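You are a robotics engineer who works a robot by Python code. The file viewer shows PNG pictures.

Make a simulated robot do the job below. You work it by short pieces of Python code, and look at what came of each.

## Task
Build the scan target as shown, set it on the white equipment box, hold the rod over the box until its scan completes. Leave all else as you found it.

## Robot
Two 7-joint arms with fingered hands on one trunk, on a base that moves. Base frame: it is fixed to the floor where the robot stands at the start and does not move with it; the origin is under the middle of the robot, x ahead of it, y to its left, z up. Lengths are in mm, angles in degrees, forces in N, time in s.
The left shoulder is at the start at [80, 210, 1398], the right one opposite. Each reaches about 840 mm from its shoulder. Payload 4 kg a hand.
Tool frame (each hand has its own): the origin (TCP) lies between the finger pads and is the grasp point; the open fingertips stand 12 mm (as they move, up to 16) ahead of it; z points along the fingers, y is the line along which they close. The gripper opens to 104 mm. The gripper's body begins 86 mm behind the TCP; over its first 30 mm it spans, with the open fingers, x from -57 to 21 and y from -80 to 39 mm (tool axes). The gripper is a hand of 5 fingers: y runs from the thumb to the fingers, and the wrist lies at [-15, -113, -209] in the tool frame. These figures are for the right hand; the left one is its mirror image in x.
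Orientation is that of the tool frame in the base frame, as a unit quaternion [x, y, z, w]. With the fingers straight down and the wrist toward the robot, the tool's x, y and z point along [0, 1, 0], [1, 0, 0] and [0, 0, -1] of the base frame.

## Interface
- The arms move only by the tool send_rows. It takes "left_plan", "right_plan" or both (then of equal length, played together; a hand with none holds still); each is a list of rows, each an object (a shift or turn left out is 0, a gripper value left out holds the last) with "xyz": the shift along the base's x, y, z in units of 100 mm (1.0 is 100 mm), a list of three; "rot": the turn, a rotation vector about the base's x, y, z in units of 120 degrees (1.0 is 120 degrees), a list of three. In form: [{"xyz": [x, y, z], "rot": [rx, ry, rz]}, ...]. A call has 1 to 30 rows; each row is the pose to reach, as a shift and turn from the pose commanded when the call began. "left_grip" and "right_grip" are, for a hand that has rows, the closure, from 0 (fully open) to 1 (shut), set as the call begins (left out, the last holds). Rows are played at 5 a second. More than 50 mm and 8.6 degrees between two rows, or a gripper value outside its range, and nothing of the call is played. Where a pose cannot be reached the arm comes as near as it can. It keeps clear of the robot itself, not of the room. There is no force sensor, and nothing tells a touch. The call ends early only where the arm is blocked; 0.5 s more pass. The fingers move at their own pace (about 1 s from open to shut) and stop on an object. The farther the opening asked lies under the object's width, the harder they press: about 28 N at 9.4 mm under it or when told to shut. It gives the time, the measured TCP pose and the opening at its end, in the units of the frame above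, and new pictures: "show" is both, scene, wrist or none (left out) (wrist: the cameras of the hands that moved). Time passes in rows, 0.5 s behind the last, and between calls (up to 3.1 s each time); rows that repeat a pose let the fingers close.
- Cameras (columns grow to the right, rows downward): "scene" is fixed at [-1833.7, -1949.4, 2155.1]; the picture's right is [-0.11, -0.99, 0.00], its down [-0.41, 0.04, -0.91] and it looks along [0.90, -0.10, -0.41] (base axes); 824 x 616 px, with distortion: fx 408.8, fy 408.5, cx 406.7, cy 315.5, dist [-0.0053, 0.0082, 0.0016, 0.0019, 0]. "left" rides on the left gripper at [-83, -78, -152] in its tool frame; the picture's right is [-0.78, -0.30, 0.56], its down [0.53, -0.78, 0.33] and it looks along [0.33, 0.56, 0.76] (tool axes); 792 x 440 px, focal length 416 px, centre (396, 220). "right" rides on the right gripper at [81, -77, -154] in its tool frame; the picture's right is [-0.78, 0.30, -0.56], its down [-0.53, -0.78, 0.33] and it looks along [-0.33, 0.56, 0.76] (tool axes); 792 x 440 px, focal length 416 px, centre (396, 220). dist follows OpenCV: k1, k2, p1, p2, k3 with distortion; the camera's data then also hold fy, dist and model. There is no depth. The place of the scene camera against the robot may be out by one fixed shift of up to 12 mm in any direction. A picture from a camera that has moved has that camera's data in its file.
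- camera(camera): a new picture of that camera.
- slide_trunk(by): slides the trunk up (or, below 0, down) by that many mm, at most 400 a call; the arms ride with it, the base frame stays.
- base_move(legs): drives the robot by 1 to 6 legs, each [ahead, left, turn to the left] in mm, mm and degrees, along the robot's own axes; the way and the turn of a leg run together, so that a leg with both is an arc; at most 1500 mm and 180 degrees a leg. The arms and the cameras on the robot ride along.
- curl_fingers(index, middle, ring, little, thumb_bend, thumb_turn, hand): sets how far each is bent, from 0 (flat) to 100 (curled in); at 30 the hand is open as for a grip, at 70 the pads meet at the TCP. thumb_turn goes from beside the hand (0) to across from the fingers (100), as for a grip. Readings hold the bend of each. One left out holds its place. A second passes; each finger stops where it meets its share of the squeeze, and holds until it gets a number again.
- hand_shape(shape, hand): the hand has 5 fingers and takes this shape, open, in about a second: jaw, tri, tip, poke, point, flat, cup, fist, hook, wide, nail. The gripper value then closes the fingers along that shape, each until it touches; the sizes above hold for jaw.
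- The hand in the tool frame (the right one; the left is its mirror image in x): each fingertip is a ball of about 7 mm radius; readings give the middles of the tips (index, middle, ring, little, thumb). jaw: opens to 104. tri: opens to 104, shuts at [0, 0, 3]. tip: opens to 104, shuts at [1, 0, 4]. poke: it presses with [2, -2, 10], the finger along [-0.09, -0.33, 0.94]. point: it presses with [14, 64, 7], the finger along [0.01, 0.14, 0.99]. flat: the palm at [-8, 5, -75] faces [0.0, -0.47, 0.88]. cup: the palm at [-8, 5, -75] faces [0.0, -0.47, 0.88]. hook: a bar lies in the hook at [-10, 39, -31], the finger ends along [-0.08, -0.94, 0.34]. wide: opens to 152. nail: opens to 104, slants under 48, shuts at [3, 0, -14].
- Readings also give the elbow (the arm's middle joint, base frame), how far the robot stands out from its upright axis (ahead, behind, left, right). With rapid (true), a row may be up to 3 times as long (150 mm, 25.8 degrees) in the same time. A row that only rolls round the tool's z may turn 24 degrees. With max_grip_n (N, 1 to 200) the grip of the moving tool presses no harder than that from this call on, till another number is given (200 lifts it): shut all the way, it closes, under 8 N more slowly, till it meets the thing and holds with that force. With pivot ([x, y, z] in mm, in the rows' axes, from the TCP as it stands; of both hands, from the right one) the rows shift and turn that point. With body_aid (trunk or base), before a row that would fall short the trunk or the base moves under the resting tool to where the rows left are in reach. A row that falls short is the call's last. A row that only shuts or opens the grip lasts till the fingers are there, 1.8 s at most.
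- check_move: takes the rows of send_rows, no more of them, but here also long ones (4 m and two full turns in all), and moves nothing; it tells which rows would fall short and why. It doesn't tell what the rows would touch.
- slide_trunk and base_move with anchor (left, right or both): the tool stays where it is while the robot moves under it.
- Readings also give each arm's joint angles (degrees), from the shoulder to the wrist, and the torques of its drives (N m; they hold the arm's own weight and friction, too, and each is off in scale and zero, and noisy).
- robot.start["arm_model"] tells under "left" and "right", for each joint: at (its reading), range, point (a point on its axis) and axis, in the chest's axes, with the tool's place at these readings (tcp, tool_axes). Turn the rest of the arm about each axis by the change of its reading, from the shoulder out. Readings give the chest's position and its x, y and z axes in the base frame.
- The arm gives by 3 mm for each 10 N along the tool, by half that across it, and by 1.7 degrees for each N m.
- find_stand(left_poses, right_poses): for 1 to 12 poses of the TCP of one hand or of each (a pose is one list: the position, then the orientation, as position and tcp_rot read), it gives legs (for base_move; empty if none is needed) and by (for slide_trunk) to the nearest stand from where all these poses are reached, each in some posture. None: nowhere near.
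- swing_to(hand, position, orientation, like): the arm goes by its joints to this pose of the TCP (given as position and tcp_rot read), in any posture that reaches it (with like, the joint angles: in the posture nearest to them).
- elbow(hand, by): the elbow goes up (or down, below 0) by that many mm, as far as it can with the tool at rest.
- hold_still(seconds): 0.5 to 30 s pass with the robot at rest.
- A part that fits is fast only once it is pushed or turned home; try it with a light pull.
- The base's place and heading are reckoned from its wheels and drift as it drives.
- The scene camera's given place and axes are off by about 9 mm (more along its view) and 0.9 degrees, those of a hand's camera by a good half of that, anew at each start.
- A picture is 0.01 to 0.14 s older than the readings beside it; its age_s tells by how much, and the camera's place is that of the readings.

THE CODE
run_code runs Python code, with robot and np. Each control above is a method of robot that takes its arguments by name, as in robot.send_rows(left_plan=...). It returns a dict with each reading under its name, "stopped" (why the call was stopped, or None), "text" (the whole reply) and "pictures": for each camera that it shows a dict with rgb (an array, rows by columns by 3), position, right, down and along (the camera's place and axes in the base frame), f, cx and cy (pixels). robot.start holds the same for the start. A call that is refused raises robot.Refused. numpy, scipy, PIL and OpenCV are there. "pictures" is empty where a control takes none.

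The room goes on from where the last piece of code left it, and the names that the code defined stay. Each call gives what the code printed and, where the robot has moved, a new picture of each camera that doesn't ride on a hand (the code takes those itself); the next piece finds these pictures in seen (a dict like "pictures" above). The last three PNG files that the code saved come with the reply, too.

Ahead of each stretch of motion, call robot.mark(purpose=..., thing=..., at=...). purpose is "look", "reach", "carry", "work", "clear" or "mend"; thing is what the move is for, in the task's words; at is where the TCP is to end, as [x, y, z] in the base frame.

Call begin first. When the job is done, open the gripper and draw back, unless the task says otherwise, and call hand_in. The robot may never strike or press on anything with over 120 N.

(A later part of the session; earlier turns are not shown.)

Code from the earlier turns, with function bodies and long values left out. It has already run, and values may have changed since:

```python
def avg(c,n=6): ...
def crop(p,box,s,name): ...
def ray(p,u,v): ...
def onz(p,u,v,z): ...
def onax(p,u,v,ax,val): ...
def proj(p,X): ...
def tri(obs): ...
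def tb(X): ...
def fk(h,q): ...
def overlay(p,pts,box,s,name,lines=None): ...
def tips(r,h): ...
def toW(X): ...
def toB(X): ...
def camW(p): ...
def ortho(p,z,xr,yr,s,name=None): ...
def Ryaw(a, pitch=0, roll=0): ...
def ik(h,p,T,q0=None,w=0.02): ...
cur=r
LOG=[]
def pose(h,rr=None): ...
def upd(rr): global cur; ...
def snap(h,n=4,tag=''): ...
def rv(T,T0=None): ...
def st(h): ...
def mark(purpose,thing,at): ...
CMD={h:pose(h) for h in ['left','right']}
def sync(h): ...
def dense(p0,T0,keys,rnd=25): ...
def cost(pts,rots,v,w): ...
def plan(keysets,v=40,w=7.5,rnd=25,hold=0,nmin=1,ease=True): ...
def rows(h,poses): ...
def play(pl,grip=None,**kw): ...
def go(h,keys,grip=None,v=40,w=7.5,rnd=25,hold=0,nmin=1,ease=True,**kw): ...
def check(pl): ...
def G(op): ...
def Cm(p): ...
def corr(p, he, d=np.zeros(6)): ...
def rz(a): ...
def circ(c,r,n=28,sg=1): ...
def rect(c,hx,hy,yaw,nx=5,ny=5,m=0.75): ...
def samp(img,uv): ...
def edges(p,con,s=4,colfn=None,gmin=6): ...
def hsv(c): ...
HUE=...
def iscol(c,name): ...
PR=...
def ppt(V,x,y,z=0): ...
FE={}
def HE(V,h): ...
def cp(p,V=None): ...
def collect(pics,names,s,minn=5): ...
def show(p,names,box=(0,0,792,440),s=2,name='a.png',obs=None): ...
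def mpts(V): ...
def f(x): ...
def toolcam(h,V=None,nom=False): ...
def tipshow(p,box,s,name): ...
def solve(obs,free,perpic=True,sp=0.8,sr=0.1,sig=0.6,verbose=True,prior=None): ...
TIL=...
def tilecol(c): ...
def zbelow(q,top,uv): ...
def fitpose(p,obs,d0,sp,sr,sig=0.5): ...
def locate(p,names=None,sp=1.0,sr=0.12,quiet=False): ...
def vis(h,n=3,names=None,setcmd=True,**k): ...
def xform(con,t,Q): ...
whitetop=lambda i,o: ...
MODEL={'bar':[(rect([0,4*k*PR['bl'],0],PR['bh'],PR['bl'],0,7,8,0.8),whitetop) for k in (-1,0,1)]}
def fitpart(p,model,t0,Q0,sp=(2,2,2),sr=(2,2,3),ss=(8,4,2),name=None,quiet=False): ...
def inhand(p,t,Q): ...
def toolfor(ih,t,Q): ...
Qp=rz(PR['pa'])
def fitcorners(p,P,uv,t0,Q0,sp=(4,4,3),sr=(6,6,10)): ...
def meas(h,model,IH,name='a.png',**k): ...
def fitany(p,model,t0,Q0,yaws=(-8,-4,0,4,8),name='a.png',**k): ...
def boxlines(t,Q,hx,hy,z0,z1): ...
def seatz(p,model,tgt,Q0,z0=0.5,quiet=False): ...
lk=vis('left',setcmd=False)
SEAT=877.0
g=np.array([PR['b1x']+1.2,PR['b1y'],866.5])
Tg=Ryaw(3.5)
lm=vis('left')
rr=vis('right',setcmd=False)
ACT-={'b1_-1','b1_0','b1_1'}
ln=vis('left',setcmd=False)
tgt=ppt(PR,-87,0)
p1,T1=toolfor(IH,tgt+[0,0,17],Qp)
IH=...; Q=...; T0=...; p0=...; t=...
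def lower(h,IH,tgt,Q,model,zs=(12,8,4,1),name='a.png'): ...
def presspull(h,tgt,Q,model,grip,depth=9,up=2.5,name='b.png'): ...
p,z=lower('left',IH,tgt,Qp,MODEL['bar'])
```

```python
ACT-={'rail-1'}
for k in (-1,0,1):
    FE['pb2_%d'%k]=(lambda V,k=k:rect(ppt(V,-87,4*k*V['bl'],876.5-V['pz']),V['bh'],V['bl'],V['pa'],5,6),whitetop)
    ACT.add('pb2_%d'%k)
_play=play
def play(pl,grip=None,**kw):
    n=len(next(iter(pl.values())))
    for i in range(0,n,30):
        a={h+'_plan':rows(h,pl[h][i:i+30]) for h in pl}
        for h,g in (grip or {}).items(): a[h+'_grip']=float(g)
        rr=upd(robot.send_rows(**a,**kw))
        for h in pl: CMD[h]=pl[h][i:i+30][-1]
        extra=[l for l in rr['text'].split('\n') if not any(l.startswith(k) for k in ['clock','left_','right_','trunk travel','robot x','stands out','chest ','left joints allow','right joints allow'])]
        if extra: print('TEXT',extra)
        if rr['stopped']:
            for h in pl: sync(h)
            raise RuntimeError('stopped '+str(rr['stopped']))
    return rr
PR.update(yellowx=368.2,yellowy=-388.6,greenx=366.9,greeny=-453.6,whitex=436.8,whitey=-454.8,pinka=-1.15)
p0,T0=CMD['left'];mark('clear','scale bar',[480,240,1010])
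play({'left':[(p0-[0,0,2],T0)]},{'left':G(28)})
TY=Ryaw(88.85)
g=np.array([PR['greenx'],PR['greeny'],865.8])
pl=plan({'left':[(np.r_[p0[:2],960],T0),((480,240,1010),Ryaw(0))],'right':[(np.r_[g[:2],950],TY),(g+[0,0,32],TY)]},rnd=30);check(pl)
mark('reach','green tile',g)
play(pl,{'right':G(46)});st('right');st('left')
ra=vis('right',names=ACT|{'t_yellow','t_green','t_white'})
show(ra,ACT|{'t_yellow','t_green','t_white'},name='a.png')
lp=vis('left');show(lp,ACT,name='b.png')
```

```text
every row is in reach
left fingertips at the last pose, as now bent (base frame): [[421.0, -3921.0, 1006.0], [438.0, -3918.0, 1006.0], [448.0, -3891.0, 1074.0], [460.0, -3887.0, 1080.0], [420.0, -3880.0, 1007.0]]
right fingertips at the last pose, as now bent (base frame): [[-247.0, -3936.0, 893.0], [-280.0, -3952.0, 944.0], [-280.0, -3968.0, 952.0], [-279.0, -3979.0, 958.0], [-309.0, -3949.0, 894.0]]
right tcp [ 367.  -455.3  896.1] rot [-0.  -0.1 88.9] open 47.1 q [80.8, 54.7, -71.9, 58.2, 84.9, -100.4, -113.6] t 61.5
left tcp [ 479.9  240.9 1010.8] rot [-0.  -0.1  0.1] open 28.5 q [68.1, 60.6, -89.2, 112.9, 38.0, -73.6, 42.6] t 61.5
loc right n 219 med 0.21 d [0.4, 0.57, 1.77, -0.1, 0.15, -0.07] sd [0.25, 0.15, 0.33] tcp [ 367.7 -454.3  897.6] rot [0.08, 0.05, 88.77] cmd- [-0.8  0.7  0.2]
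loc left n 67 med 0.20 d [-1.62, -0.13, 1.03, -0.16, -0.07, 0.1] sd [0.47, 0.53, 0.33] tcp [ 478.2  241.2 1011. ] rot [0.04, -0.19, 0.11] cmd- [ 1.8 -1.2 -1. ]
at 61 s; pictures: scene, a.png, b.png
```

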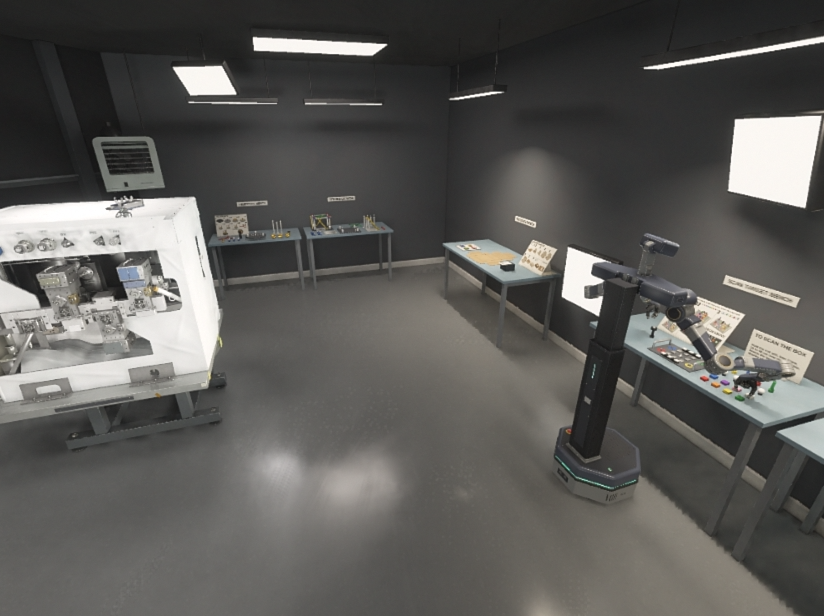

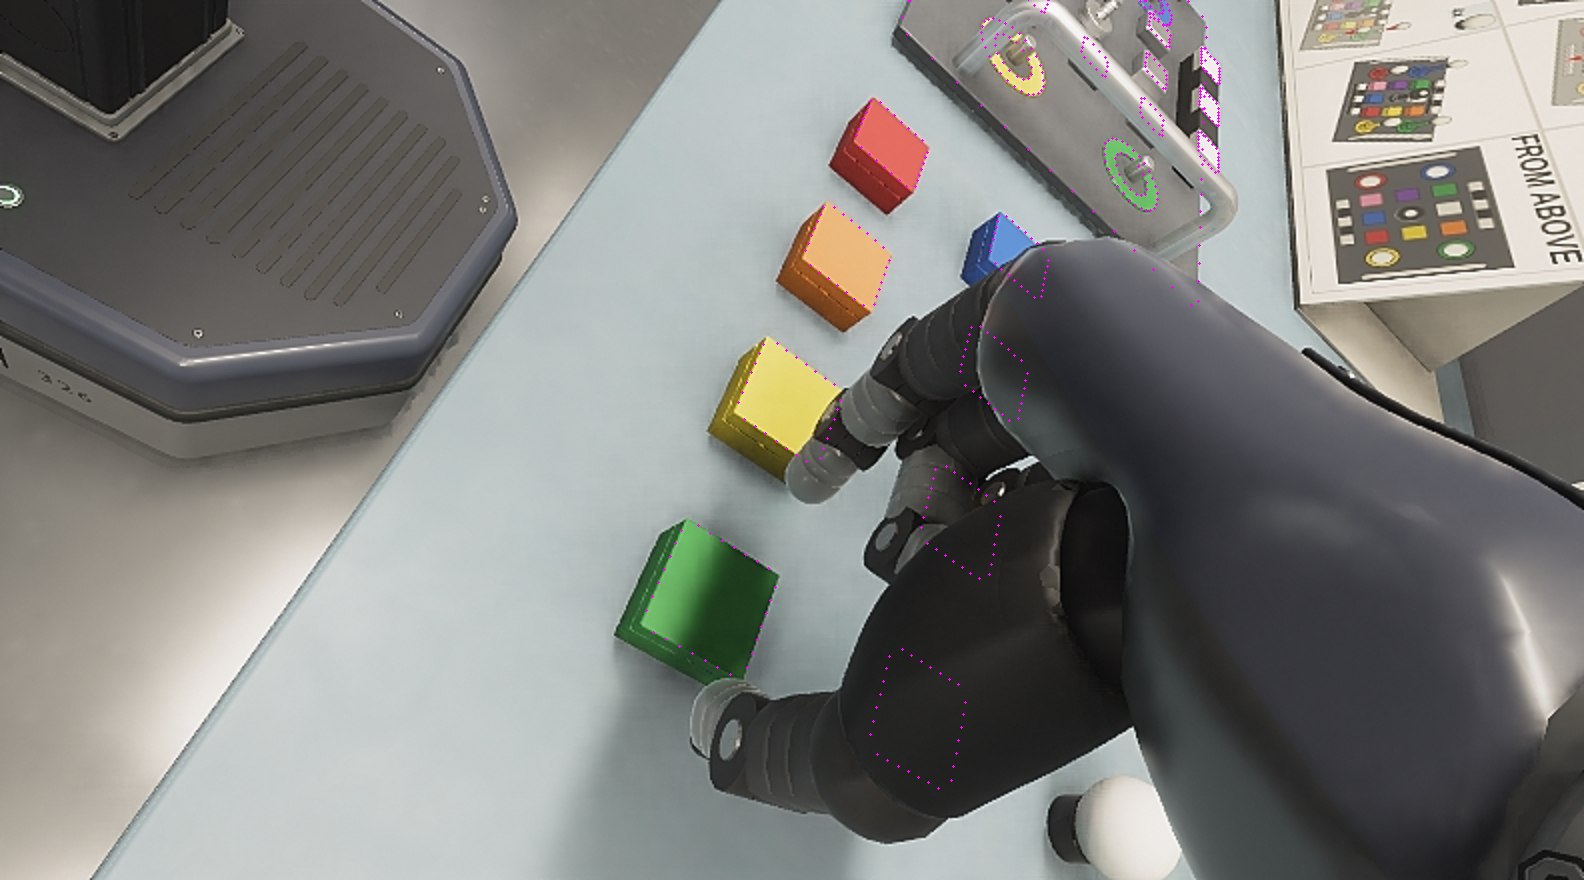

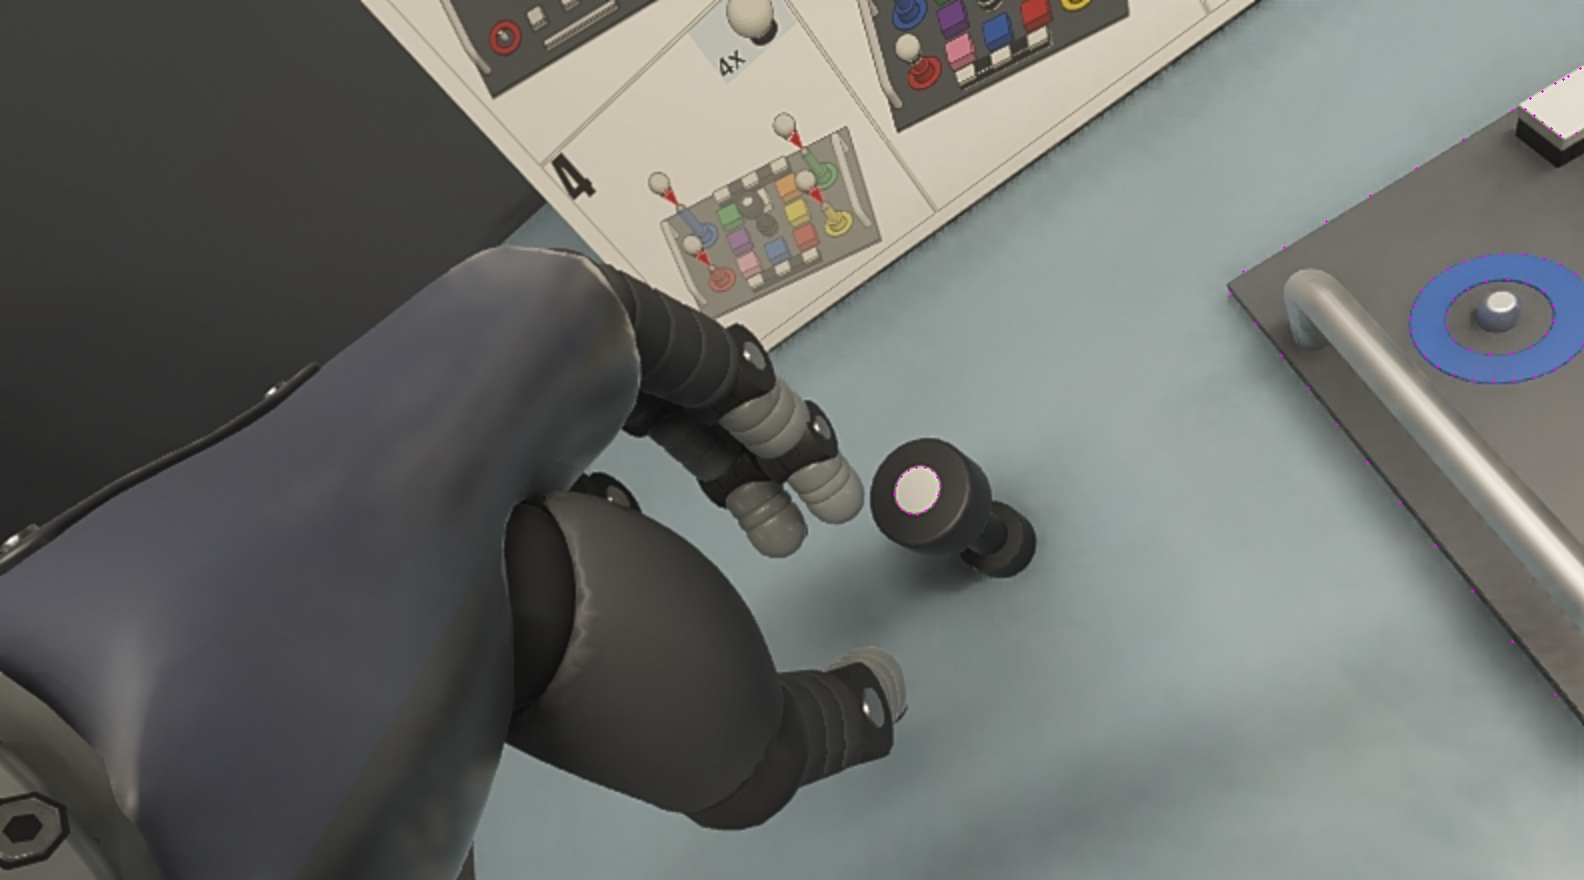

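```python
ACT|={'t_yellow','t_green','t_white'}
def iscol2(c,name):
    h,s,v=hsv(c)
    if name=='white': return s<0.2 and v>0.42 and (h<70 or h>330 or s<0.04)
    h0,dh,s0=HUE[name];return abs((h-h0+180)%360-180)<dh+4 and s>s0 and v>0.13
def bottom(q,t,Q,hx=14.9,hy=14.9,zb=-14.3,n=10):
    P,Tn,N=rect([0,0,zb],hx,hy,0,n,n,0.85);v=((q['position']-(P@Q.T+t))*(N@Q.T)).sum(1)>0
    return P[v],Tn[v],N[v]
for c in TIL:
    MODEL[c]=[(rect([0,0,0],14.9,14.9,0,12,12,0.85),lambda i,o,c=c:iscol2(i,c) and (not iscol2(o,c) or hsv(o)[2]<hsv(i)[2])),(bottom,lambda i,o,c=c:iscol2(i,c) and not iscol2(o,c))]
t,Q=fitpart(ra,MODEL['green'],[PR['greenx'],PR['greeny'],868],Qp,sp=(2,2,.3),sr=(.3,.3,2),ss=(4,2),name='a.png')
g=np.r_[t[:2],865.8]
go('right',[(g,TY)],v=14)
play({'right':[CMD['right']]},{'right':G(23)});st('right');print(cur['right_fingertips'])
ACT-={'t_green'}
rb=vis('right',setcmd=False)
t,Q=fitpart(rb,MODEL['green'],t,Q,sp=(2,2,.7),sr=(2,2,3),ss=(5,3,2),name='b.png');IH=inhand(rb,t,Q);print(IH[0])
```

```text
part n 62 med 0.20 t [366.61, -453.86, 868.33] rot [-0.2, 0.36, -1.37] sd [0.11, 0.12, 0.25, 0.26, 0.25, 0.28]
right tcp [ 366.6 -452.2  864.7] rot [-0.  -0.1 88.9] open 24.5 q [79.7, 52.4, -72.4, 54.3, 82.9, -97.6, -117.1] t 63.7
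[[0.5, 18.7, 3.0], [-8.7, -4.1, -52.6], [-24.2, -7.4, -60.3], [-36.0, -7.6, -66.4], [-0.9, -19.9, 2.1]]
loc right n 188 med 0.25 d [0.52, 0.81, 1.12, -0.12, 0.11, -0.05] sd [0.22, 0.2, 0.26] tcp [ 366.3 -452.3  866.1] rot [-0.01, 0.04, 88.75] cmd- [ 0.3 -1.5 -0.3]
part n 52 med 0.12 t [366.28, -454.11, 869.74] rot [-1.06, 0.93, 1.38] sd [0.17, 0.19, 0.36, 0.49, 0.33, 0.3]
[ 0.  -1.8 -3.7]
at 64 s; pictures: scene, a.png, b.png
```

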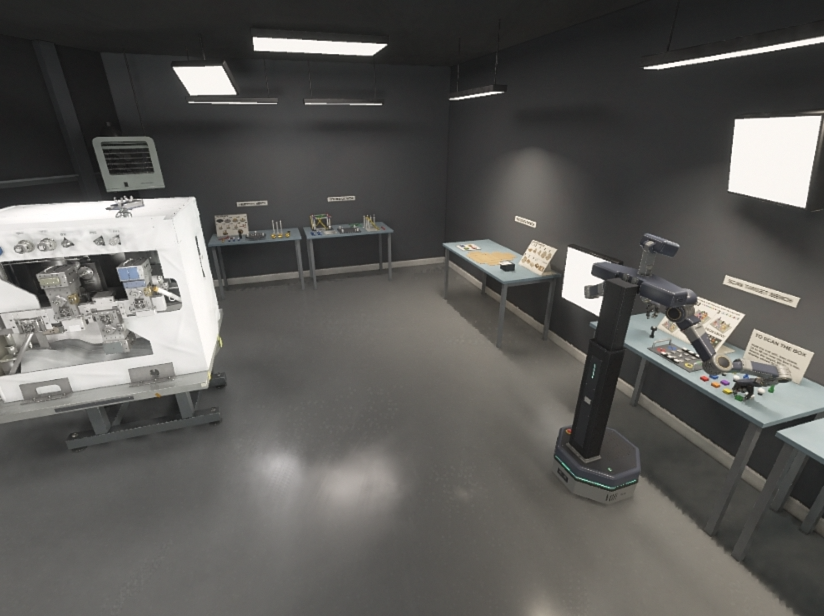

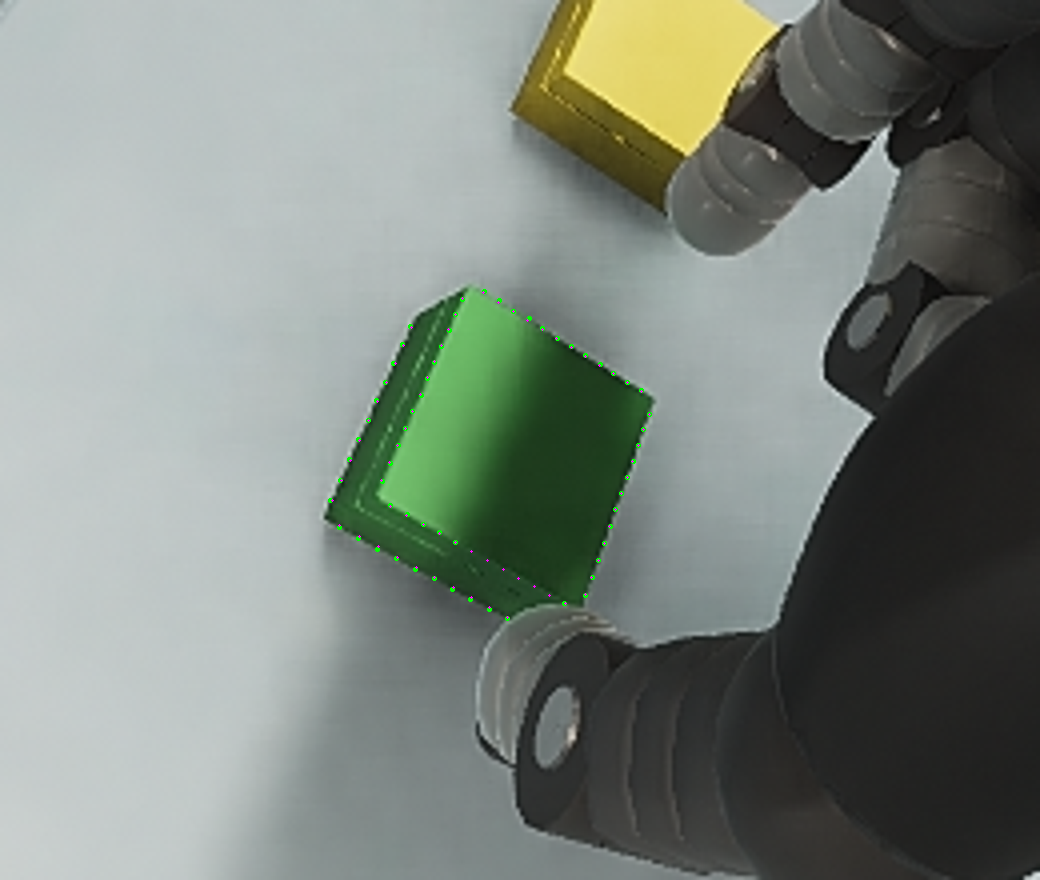

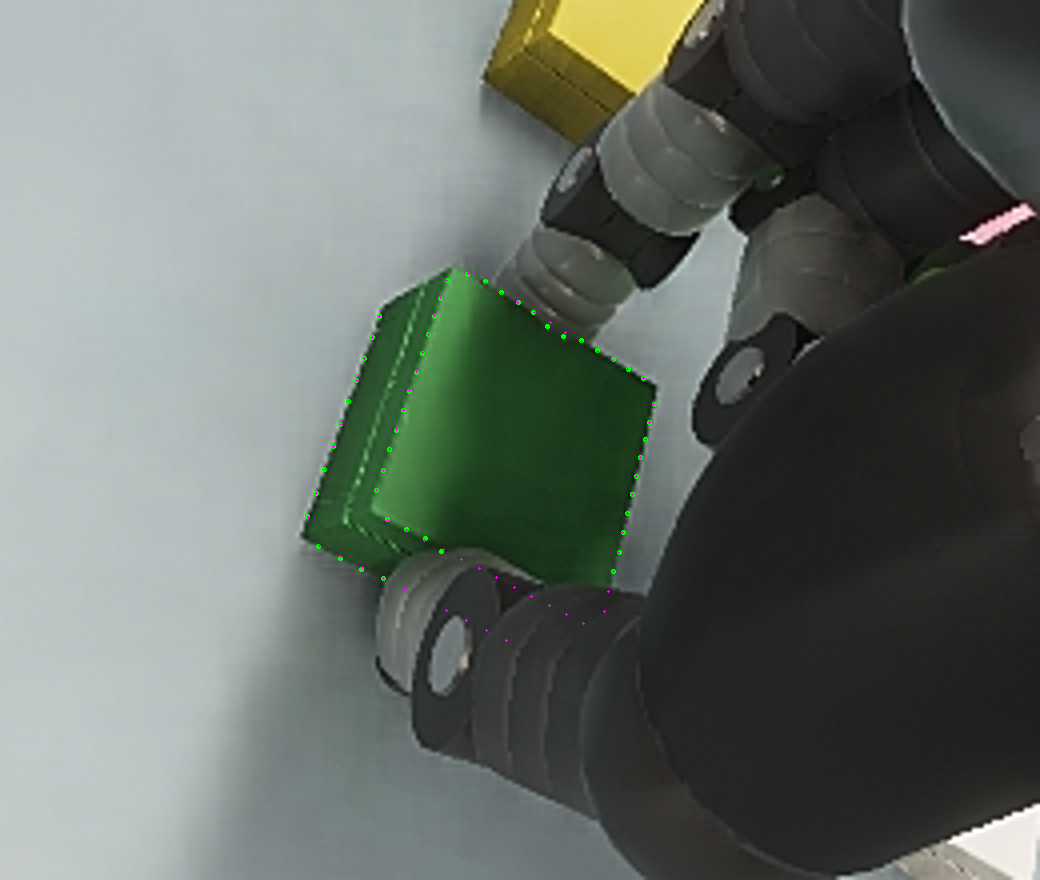

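```python
SEAT=876.5
SLOT=dict(green=(1,1),white=(1,0),orange=(1,-1),purple=(0,1),yellow=(0,-1),pink=(-1,1),blue=(-1,0),red=(-1,-1))
def slot(c): a,b=SLOT[c];return ppt(PR,48*a,48*b,SEAT-PR['pz'])
def carry_tile(c,rb,IH):
    tgt=slot(c);p1,T1=toolfor(IH,tgt+[0,0,17],Qp)
    CMD['right']=(rb['vt'],rb['vT']);p0,T0=CMD['right']
    assert np.linalg.norm(rv(T1,TY))<10
    mark('carry',c+' tile',p1)
    go('right',[(np.r_[p0[:2],945],T0),(np.r_[p1[:2],945],T1),(p1,T1)],v=44,rnd=32);st('right')
    p=vis('right')
    t,Q=fitpart(p,MODEL[c],p['vt']+p['vT']@IH[0],p['vT']@IH[1],sp=(1,1,1),sr=(2,2,3),ss=(5,3,2),name='a.png');IH=inhand(p,t,Q);print('inhand',IH[0],'err',t-tgt,'tq',cur['right_joint torques'])
    return p,IH,tgt
rc,IH,tgt=carry_tile('green',rb,IH)
show(rc,ACT,name='b.png')
```

```text
right tcp [513.2  17.7 888.6] rot [-0.2 -1.5 86.6] open 26.9 q [18.8, 49.7, -68.9, 63.3, 75.7, -62.9, -57.0] t 68.2
loc right n 157 med 0.30 d [-1.21, -1.81, 0.28, 0.07, 0.18, -0.17] sd [0.24, 0.19, 0.18] tcp [512.3  17.7 889.8] rot [0.09, -1.38, 86.36] cmd- [2.4 0.6 0.1]
part n 54 med 0.16 t [512.32, 15.24, 893.37] rot [-0.49, 0.16, -3.52] sd [0.21, 0.21, 0.4, 0.45, 0.35, 0.3]
inhand [-0.2 -2.4 -3.6] err [-2.1 -1.2 16.9] tq [0.58, 11.76, 4.6, 4.52, 0.81, 0.39, 0.14]
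at 68 s; pictures: scene, a.png, b.png
```

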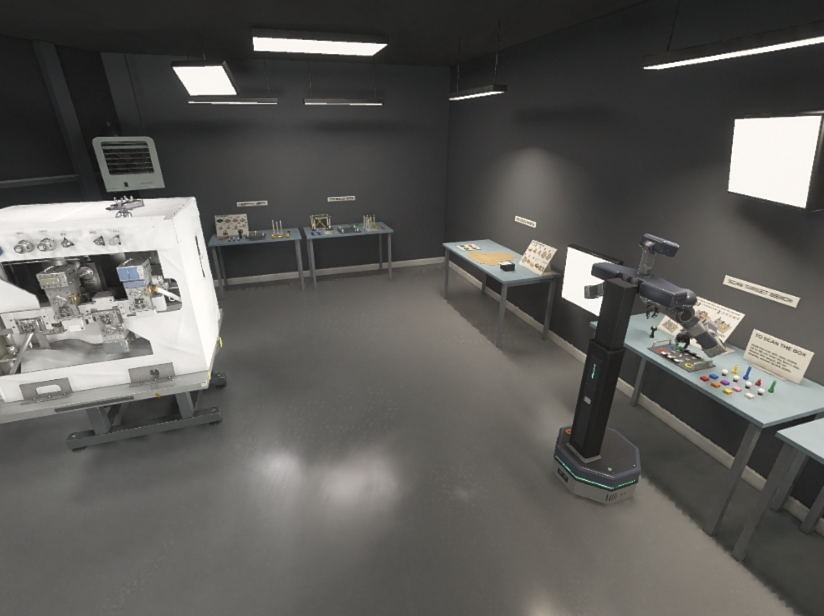

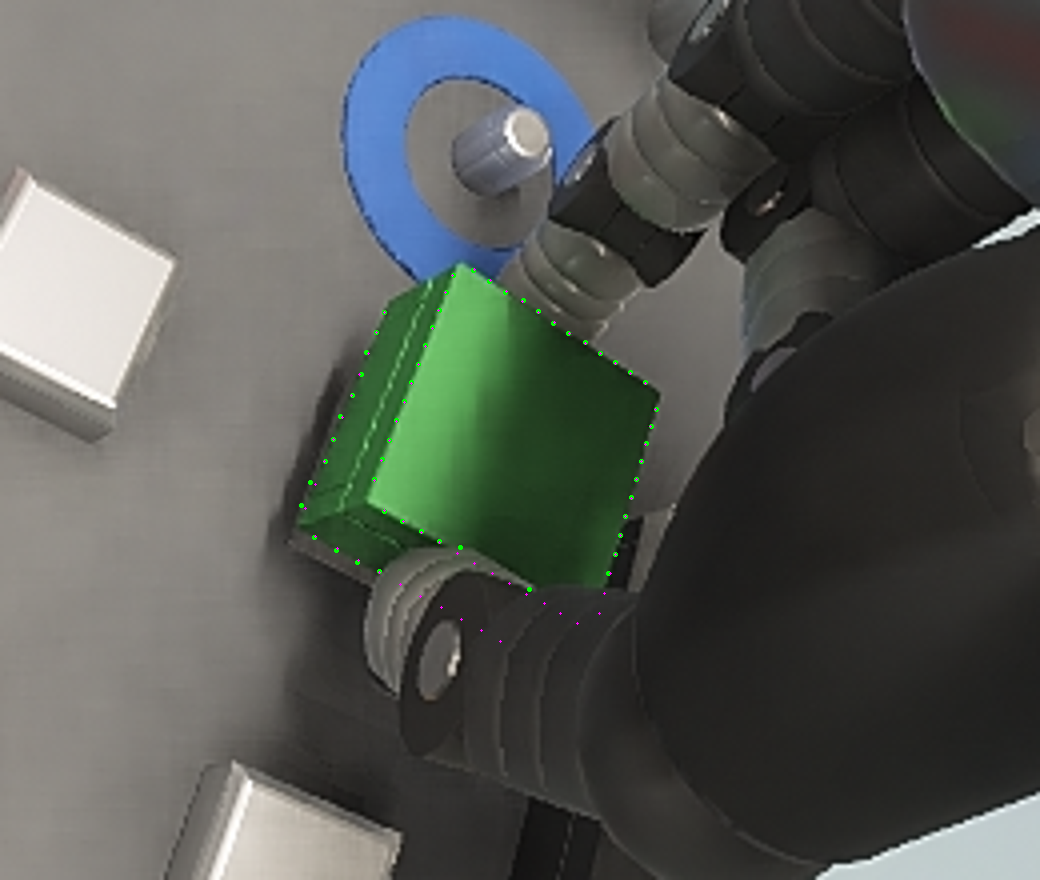

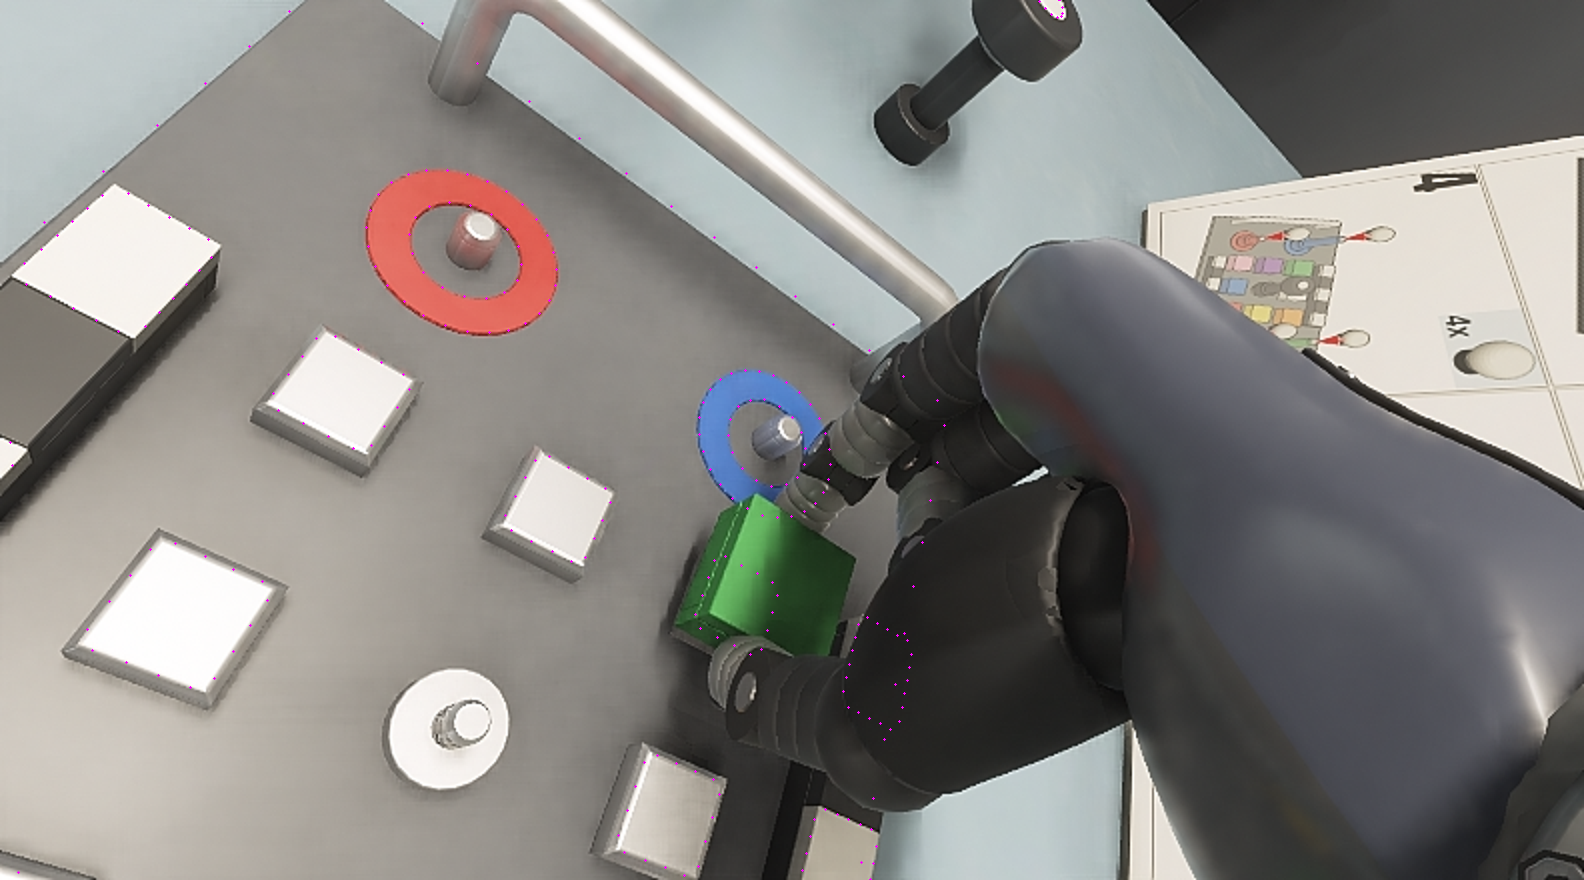

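```python
ACT-={'out'}
CMD['right']=locate(rc)
t,Q=fitpart(rc,MODEL['green'],rc['vt']+rc['vT']@IH[0],rc['vT']@IH[1],sp=(1,1,1),sr=(2,2,3),ss=(3,2));IH=inhand(rc,t,Q);print(t-tgt)
ACT-={'s11'}
mark('work','green tile',toolfor(IH,tgt,Qp)[0])
p,z=lower('right',IH,tgt,Qp,MODEL['green'])
if z<3.5: p,z1,z2=presspull('right',tgt,Qp,MODEL['green'],G(19))
else: crop(p,(250,140,600,420),3.5,'b.png')
```

```text
loc right n 143 med 0.21 d [-1.37, -1.69, 0.22, 0.04, 0.13, -0.19] sd [0.25, 0.19, 0.18] tcp [512.3  17.7 889.7] rot [0.03, -1.39, 86.34] cmd- [ 0. -0.  0.]
part n 54 med 0.16 t [512.29, 15.23, 893.4] rot [-0.56, 0.14, -3.58] sd [0.21, 0.21, 0.4, 0.45, 0.35, 0.3]
[-2.2 -1.2 16.9]
loc right n 139 med 0.28 d [-1.1, -0.67, 0.64, 0.09, 0.1, -0.12] sd [0.23, 0.16, 0.16] tcp [514.6  18.7 875.4] rot [0.6, -2.11, 88.47] cmd- [-0.2  0.2 -1.6]
seat height 1.96 [0.01, -0.11]
tq [0.14, 10.8, 4.08, 4.5, 0.77, 0.85, 0.19] open 26.3
seat height 0.13 [-0.0, -0.1]
pressed: tq [-0.51, 8.07, 2.16, 0.64, -0.28, 1.06, -0.14] tcp [514.6  18.7 872.6] cmd [514.4  19.  864.9] open 25.5
seat height 1.06 [0.02, -0.2]
pulled: tq [-0.03, 11.53, 4.62, 5.06, 1.33, 0.44, 0.09] tcp [516.2  18.5 875.2] cmd [514.4  19.  876.6] open 26.0
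at 71 s; pictures: scene, b.png
```

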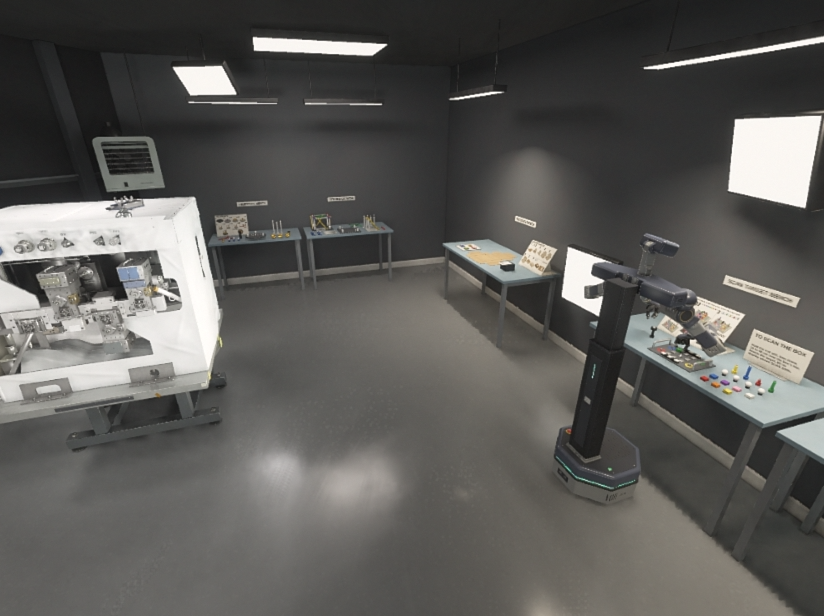

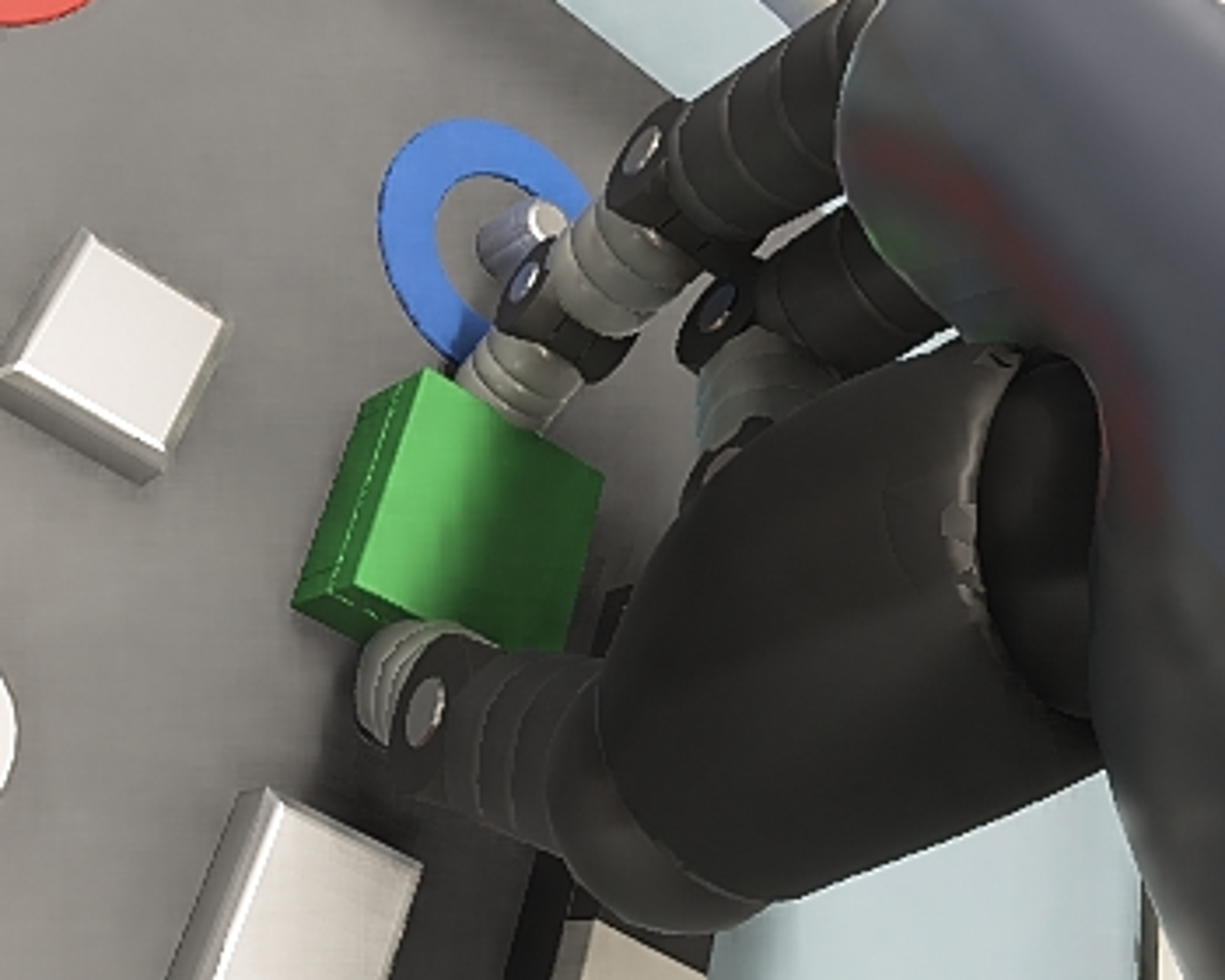

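```python
for p in LOG[-3:]:
    locate(p);print(p['tcp'],p['cur']['right_fingertips'][0],p['cur']['right_fingertips'][4])
    t,Q=fitpart(p,MODEL['green'],tgt,Qp,sp=(1,1,2),sr=(3,3,3),ss=(4,2));print(t-tgt);seatz(p,MODEL['green'],tgt,Qp)
for p,n in zip(LOG[-2:],['a.png','b.png']):
    overlay(cp(p),[],(230,150,460,380),5,n,boxlines(tgt,Qp,14.9,14.9,0,-14.3)+boxlines(ppt(PR,0,48),Qp,9.5,9.5,7.14,7.14)+[list(circ(ppt(PR,45,98),21.65,60)[0])])
```

```text
loc right n 139 med 0.28 d [-1.1, -0.67, 0.64, 0.09, 0.1, -0.12] sd [0.23, 0.16, 0.16] tcp [514.6  18.7 875.4] rot [0.6, -2.11, 88.47] cmd- [-0.2  0.2  1.1]
[516.3  18.9 874.4] [-0.6, 18.3, 4.8] [-0.7, -20.5, 3.5]
part n 56 med 0.17 t [514.08, 15.38, 880.0] rot [-0.64, 3.85, -1.27] sd [0.21, 0.23, 0.42, 0.43, 0.33, 0.3]
[-0.4 -1.1  3.5]
seat height 1.95 [0.01, -0.11]
loc right n 140 med 0.28 d [-1.14, -0.65, 0.72, 0.02, 0.17, -0.19] sd [0.22, 0.15, 0.15] tcp [514.6  18.7 872.6] rot [0.53, -2.24, 88.48] cmd- [-0.2  0.2  4. ]
[515.5  18.8 870.6] [-0.5, 17.4, 3.7] [-0.7, -20.5, 3.5]
part n 55 med 0.17 t [513.54, 15.32, 878.35] rot [-0.76, 1.31, -1.21] sd [0.2, 0.23, 0.41, 0.43, 0.33, 0.31]
[-0.9 -1.1  1.8]
seat height 0.13 [-0.0, -0.1]
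loc right n 136 med 0.23 d [-0.81, -1.02, 1.5, 0.08, 0.12, -0.12] sd [0.23, 0.16, 0.16] tcp [516.2  18.5 875.2] rot [0.52, -2.08, 88.35] cmd- [-1.8  0.4  1.3]
[517.   19.7 874.2] [3.9, 18.2, 3.8] [1.0, -21.3, 2.6]
part n 53 med 0.20 t [513.51, 15.21, 879.66] rot [-0.71, 1.57, 0.89] sd [0.2, 0.22, 0.41, 0.46, 0.34, 0.3]
[-0.9 -1.2  3.2]
seat height 1.07 [0.01, -0.19]
at 71 s; pictures: a.png, b.png
```

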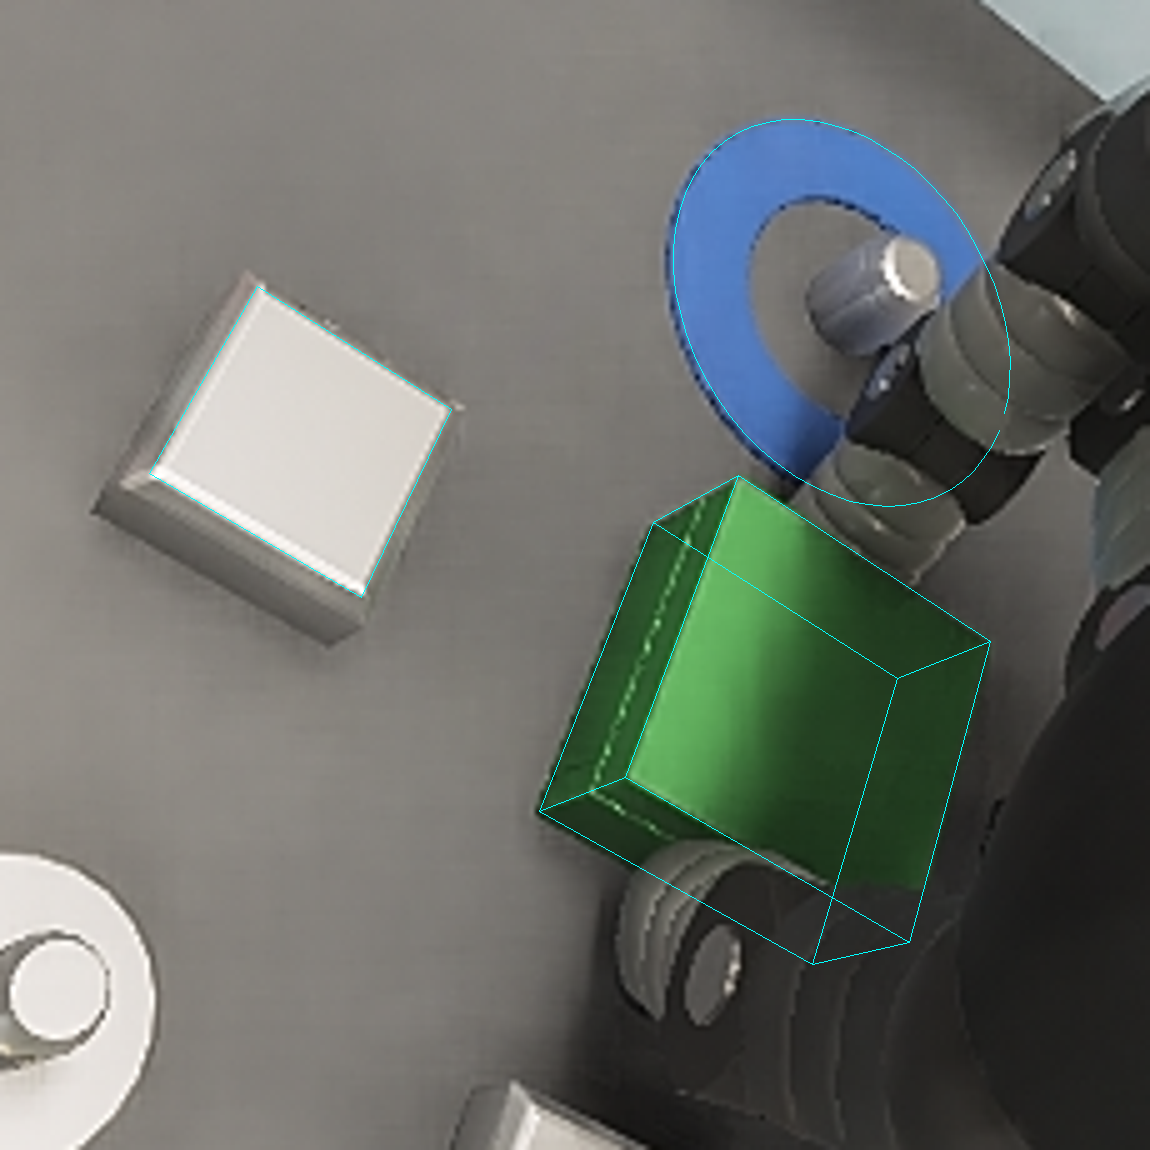

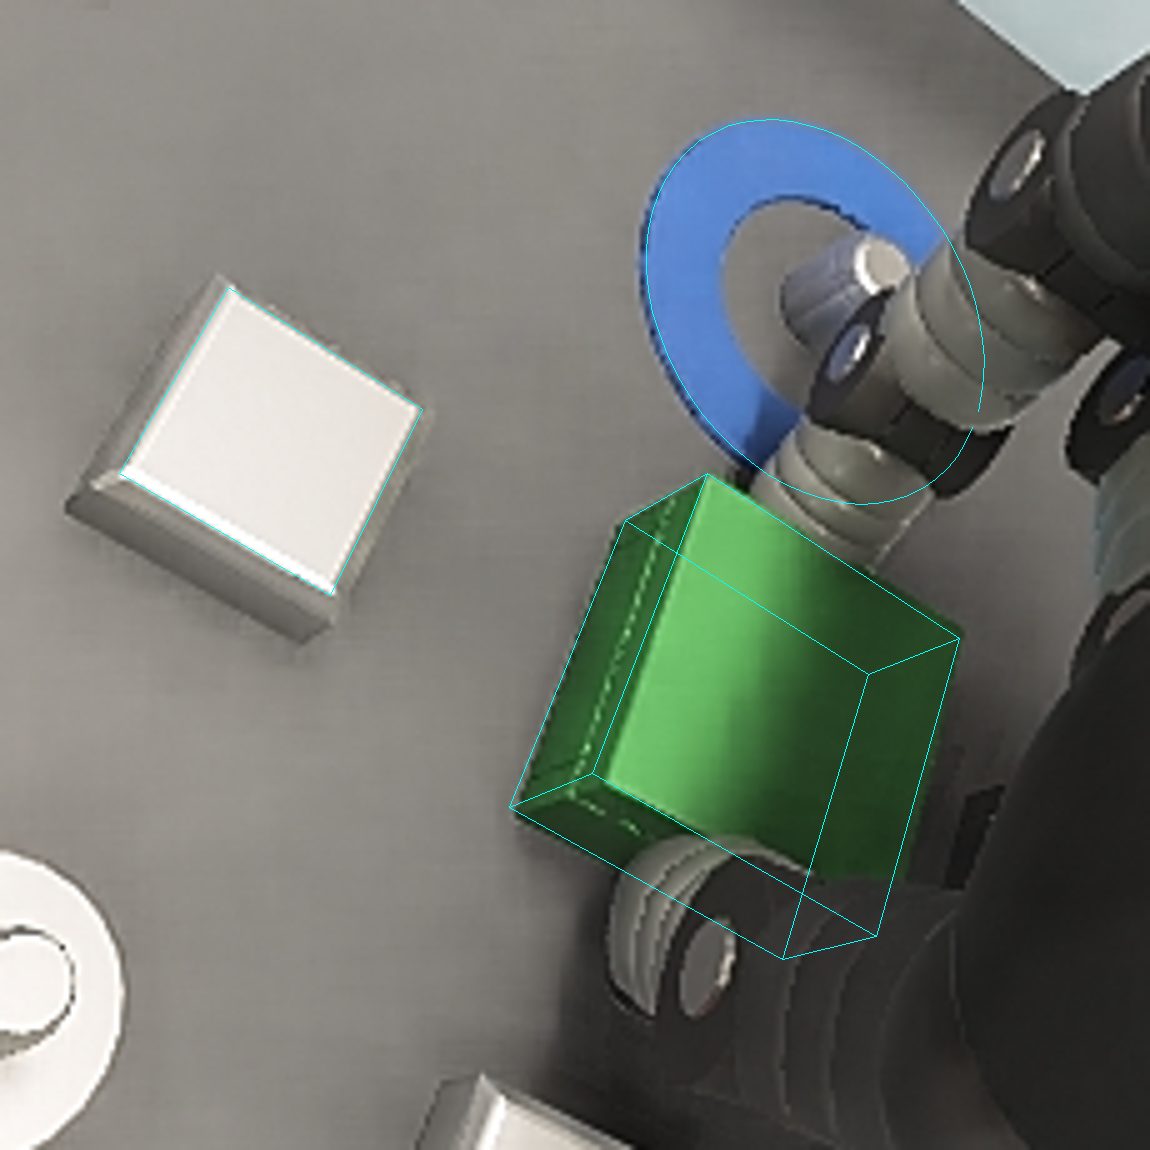

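```python
for c in TIL:
    MODEL[c]=[(rect([0,0,0],15.02,15.02,0,12,12,0.85),MODEL[c][0][1]),(lambda q,t,Q:bottom(q,t,Q,15.05,15.05),MODEL[c][1][1])]
p0,T0=CMD['right']
play({'right':[(p0+[0,0,3],T0)]})
p=vis('right',setcmd=False);print(cur['right_joint torques'],cur['right_fingertips'][0],cur['right_fingertips'][4])
t,Q=fitpart(p,MODEL['green'],tgt+[0,0,2],Qp,sp=(1,1,2),sr=(3,3,3),ss=(6,4,2),name='a.png');print(t-tgt,inhand(p,t,Q)[0]);seatz(p,MODEL['green'],tgt,Qp,2)
```

```text
loc right n 140 med 0.23 d [-1.56, -0.56, 1.68, 0.06, 0.11, -0.19] sd [0.24, 0.16, 0.17] tcp [516.4  18.3 878.1] rot [0.57, -2.11, 88.41] cmd- [-2.1  0.6  1.5]
[-0.19, 12.67, 4.91, 5.25, 1.25, 0.25, 0.21] [3.9, 18.2, 3.8] [2.4, -20.9, 3.5]
part n 50 med 0.18 t [513.94, 15.41, 881.75] rot [-0.77, 2.19, 1.0] sd [0.24, 0.27, 0.5, 0.47, 0.38, 0.3]
[-0.5 -1.   5.3] [ 2.4 -2.9 -3.8]
seat height 3.57 [0.13, -0.19]
at 72 s; pictures: scene, a.png
```

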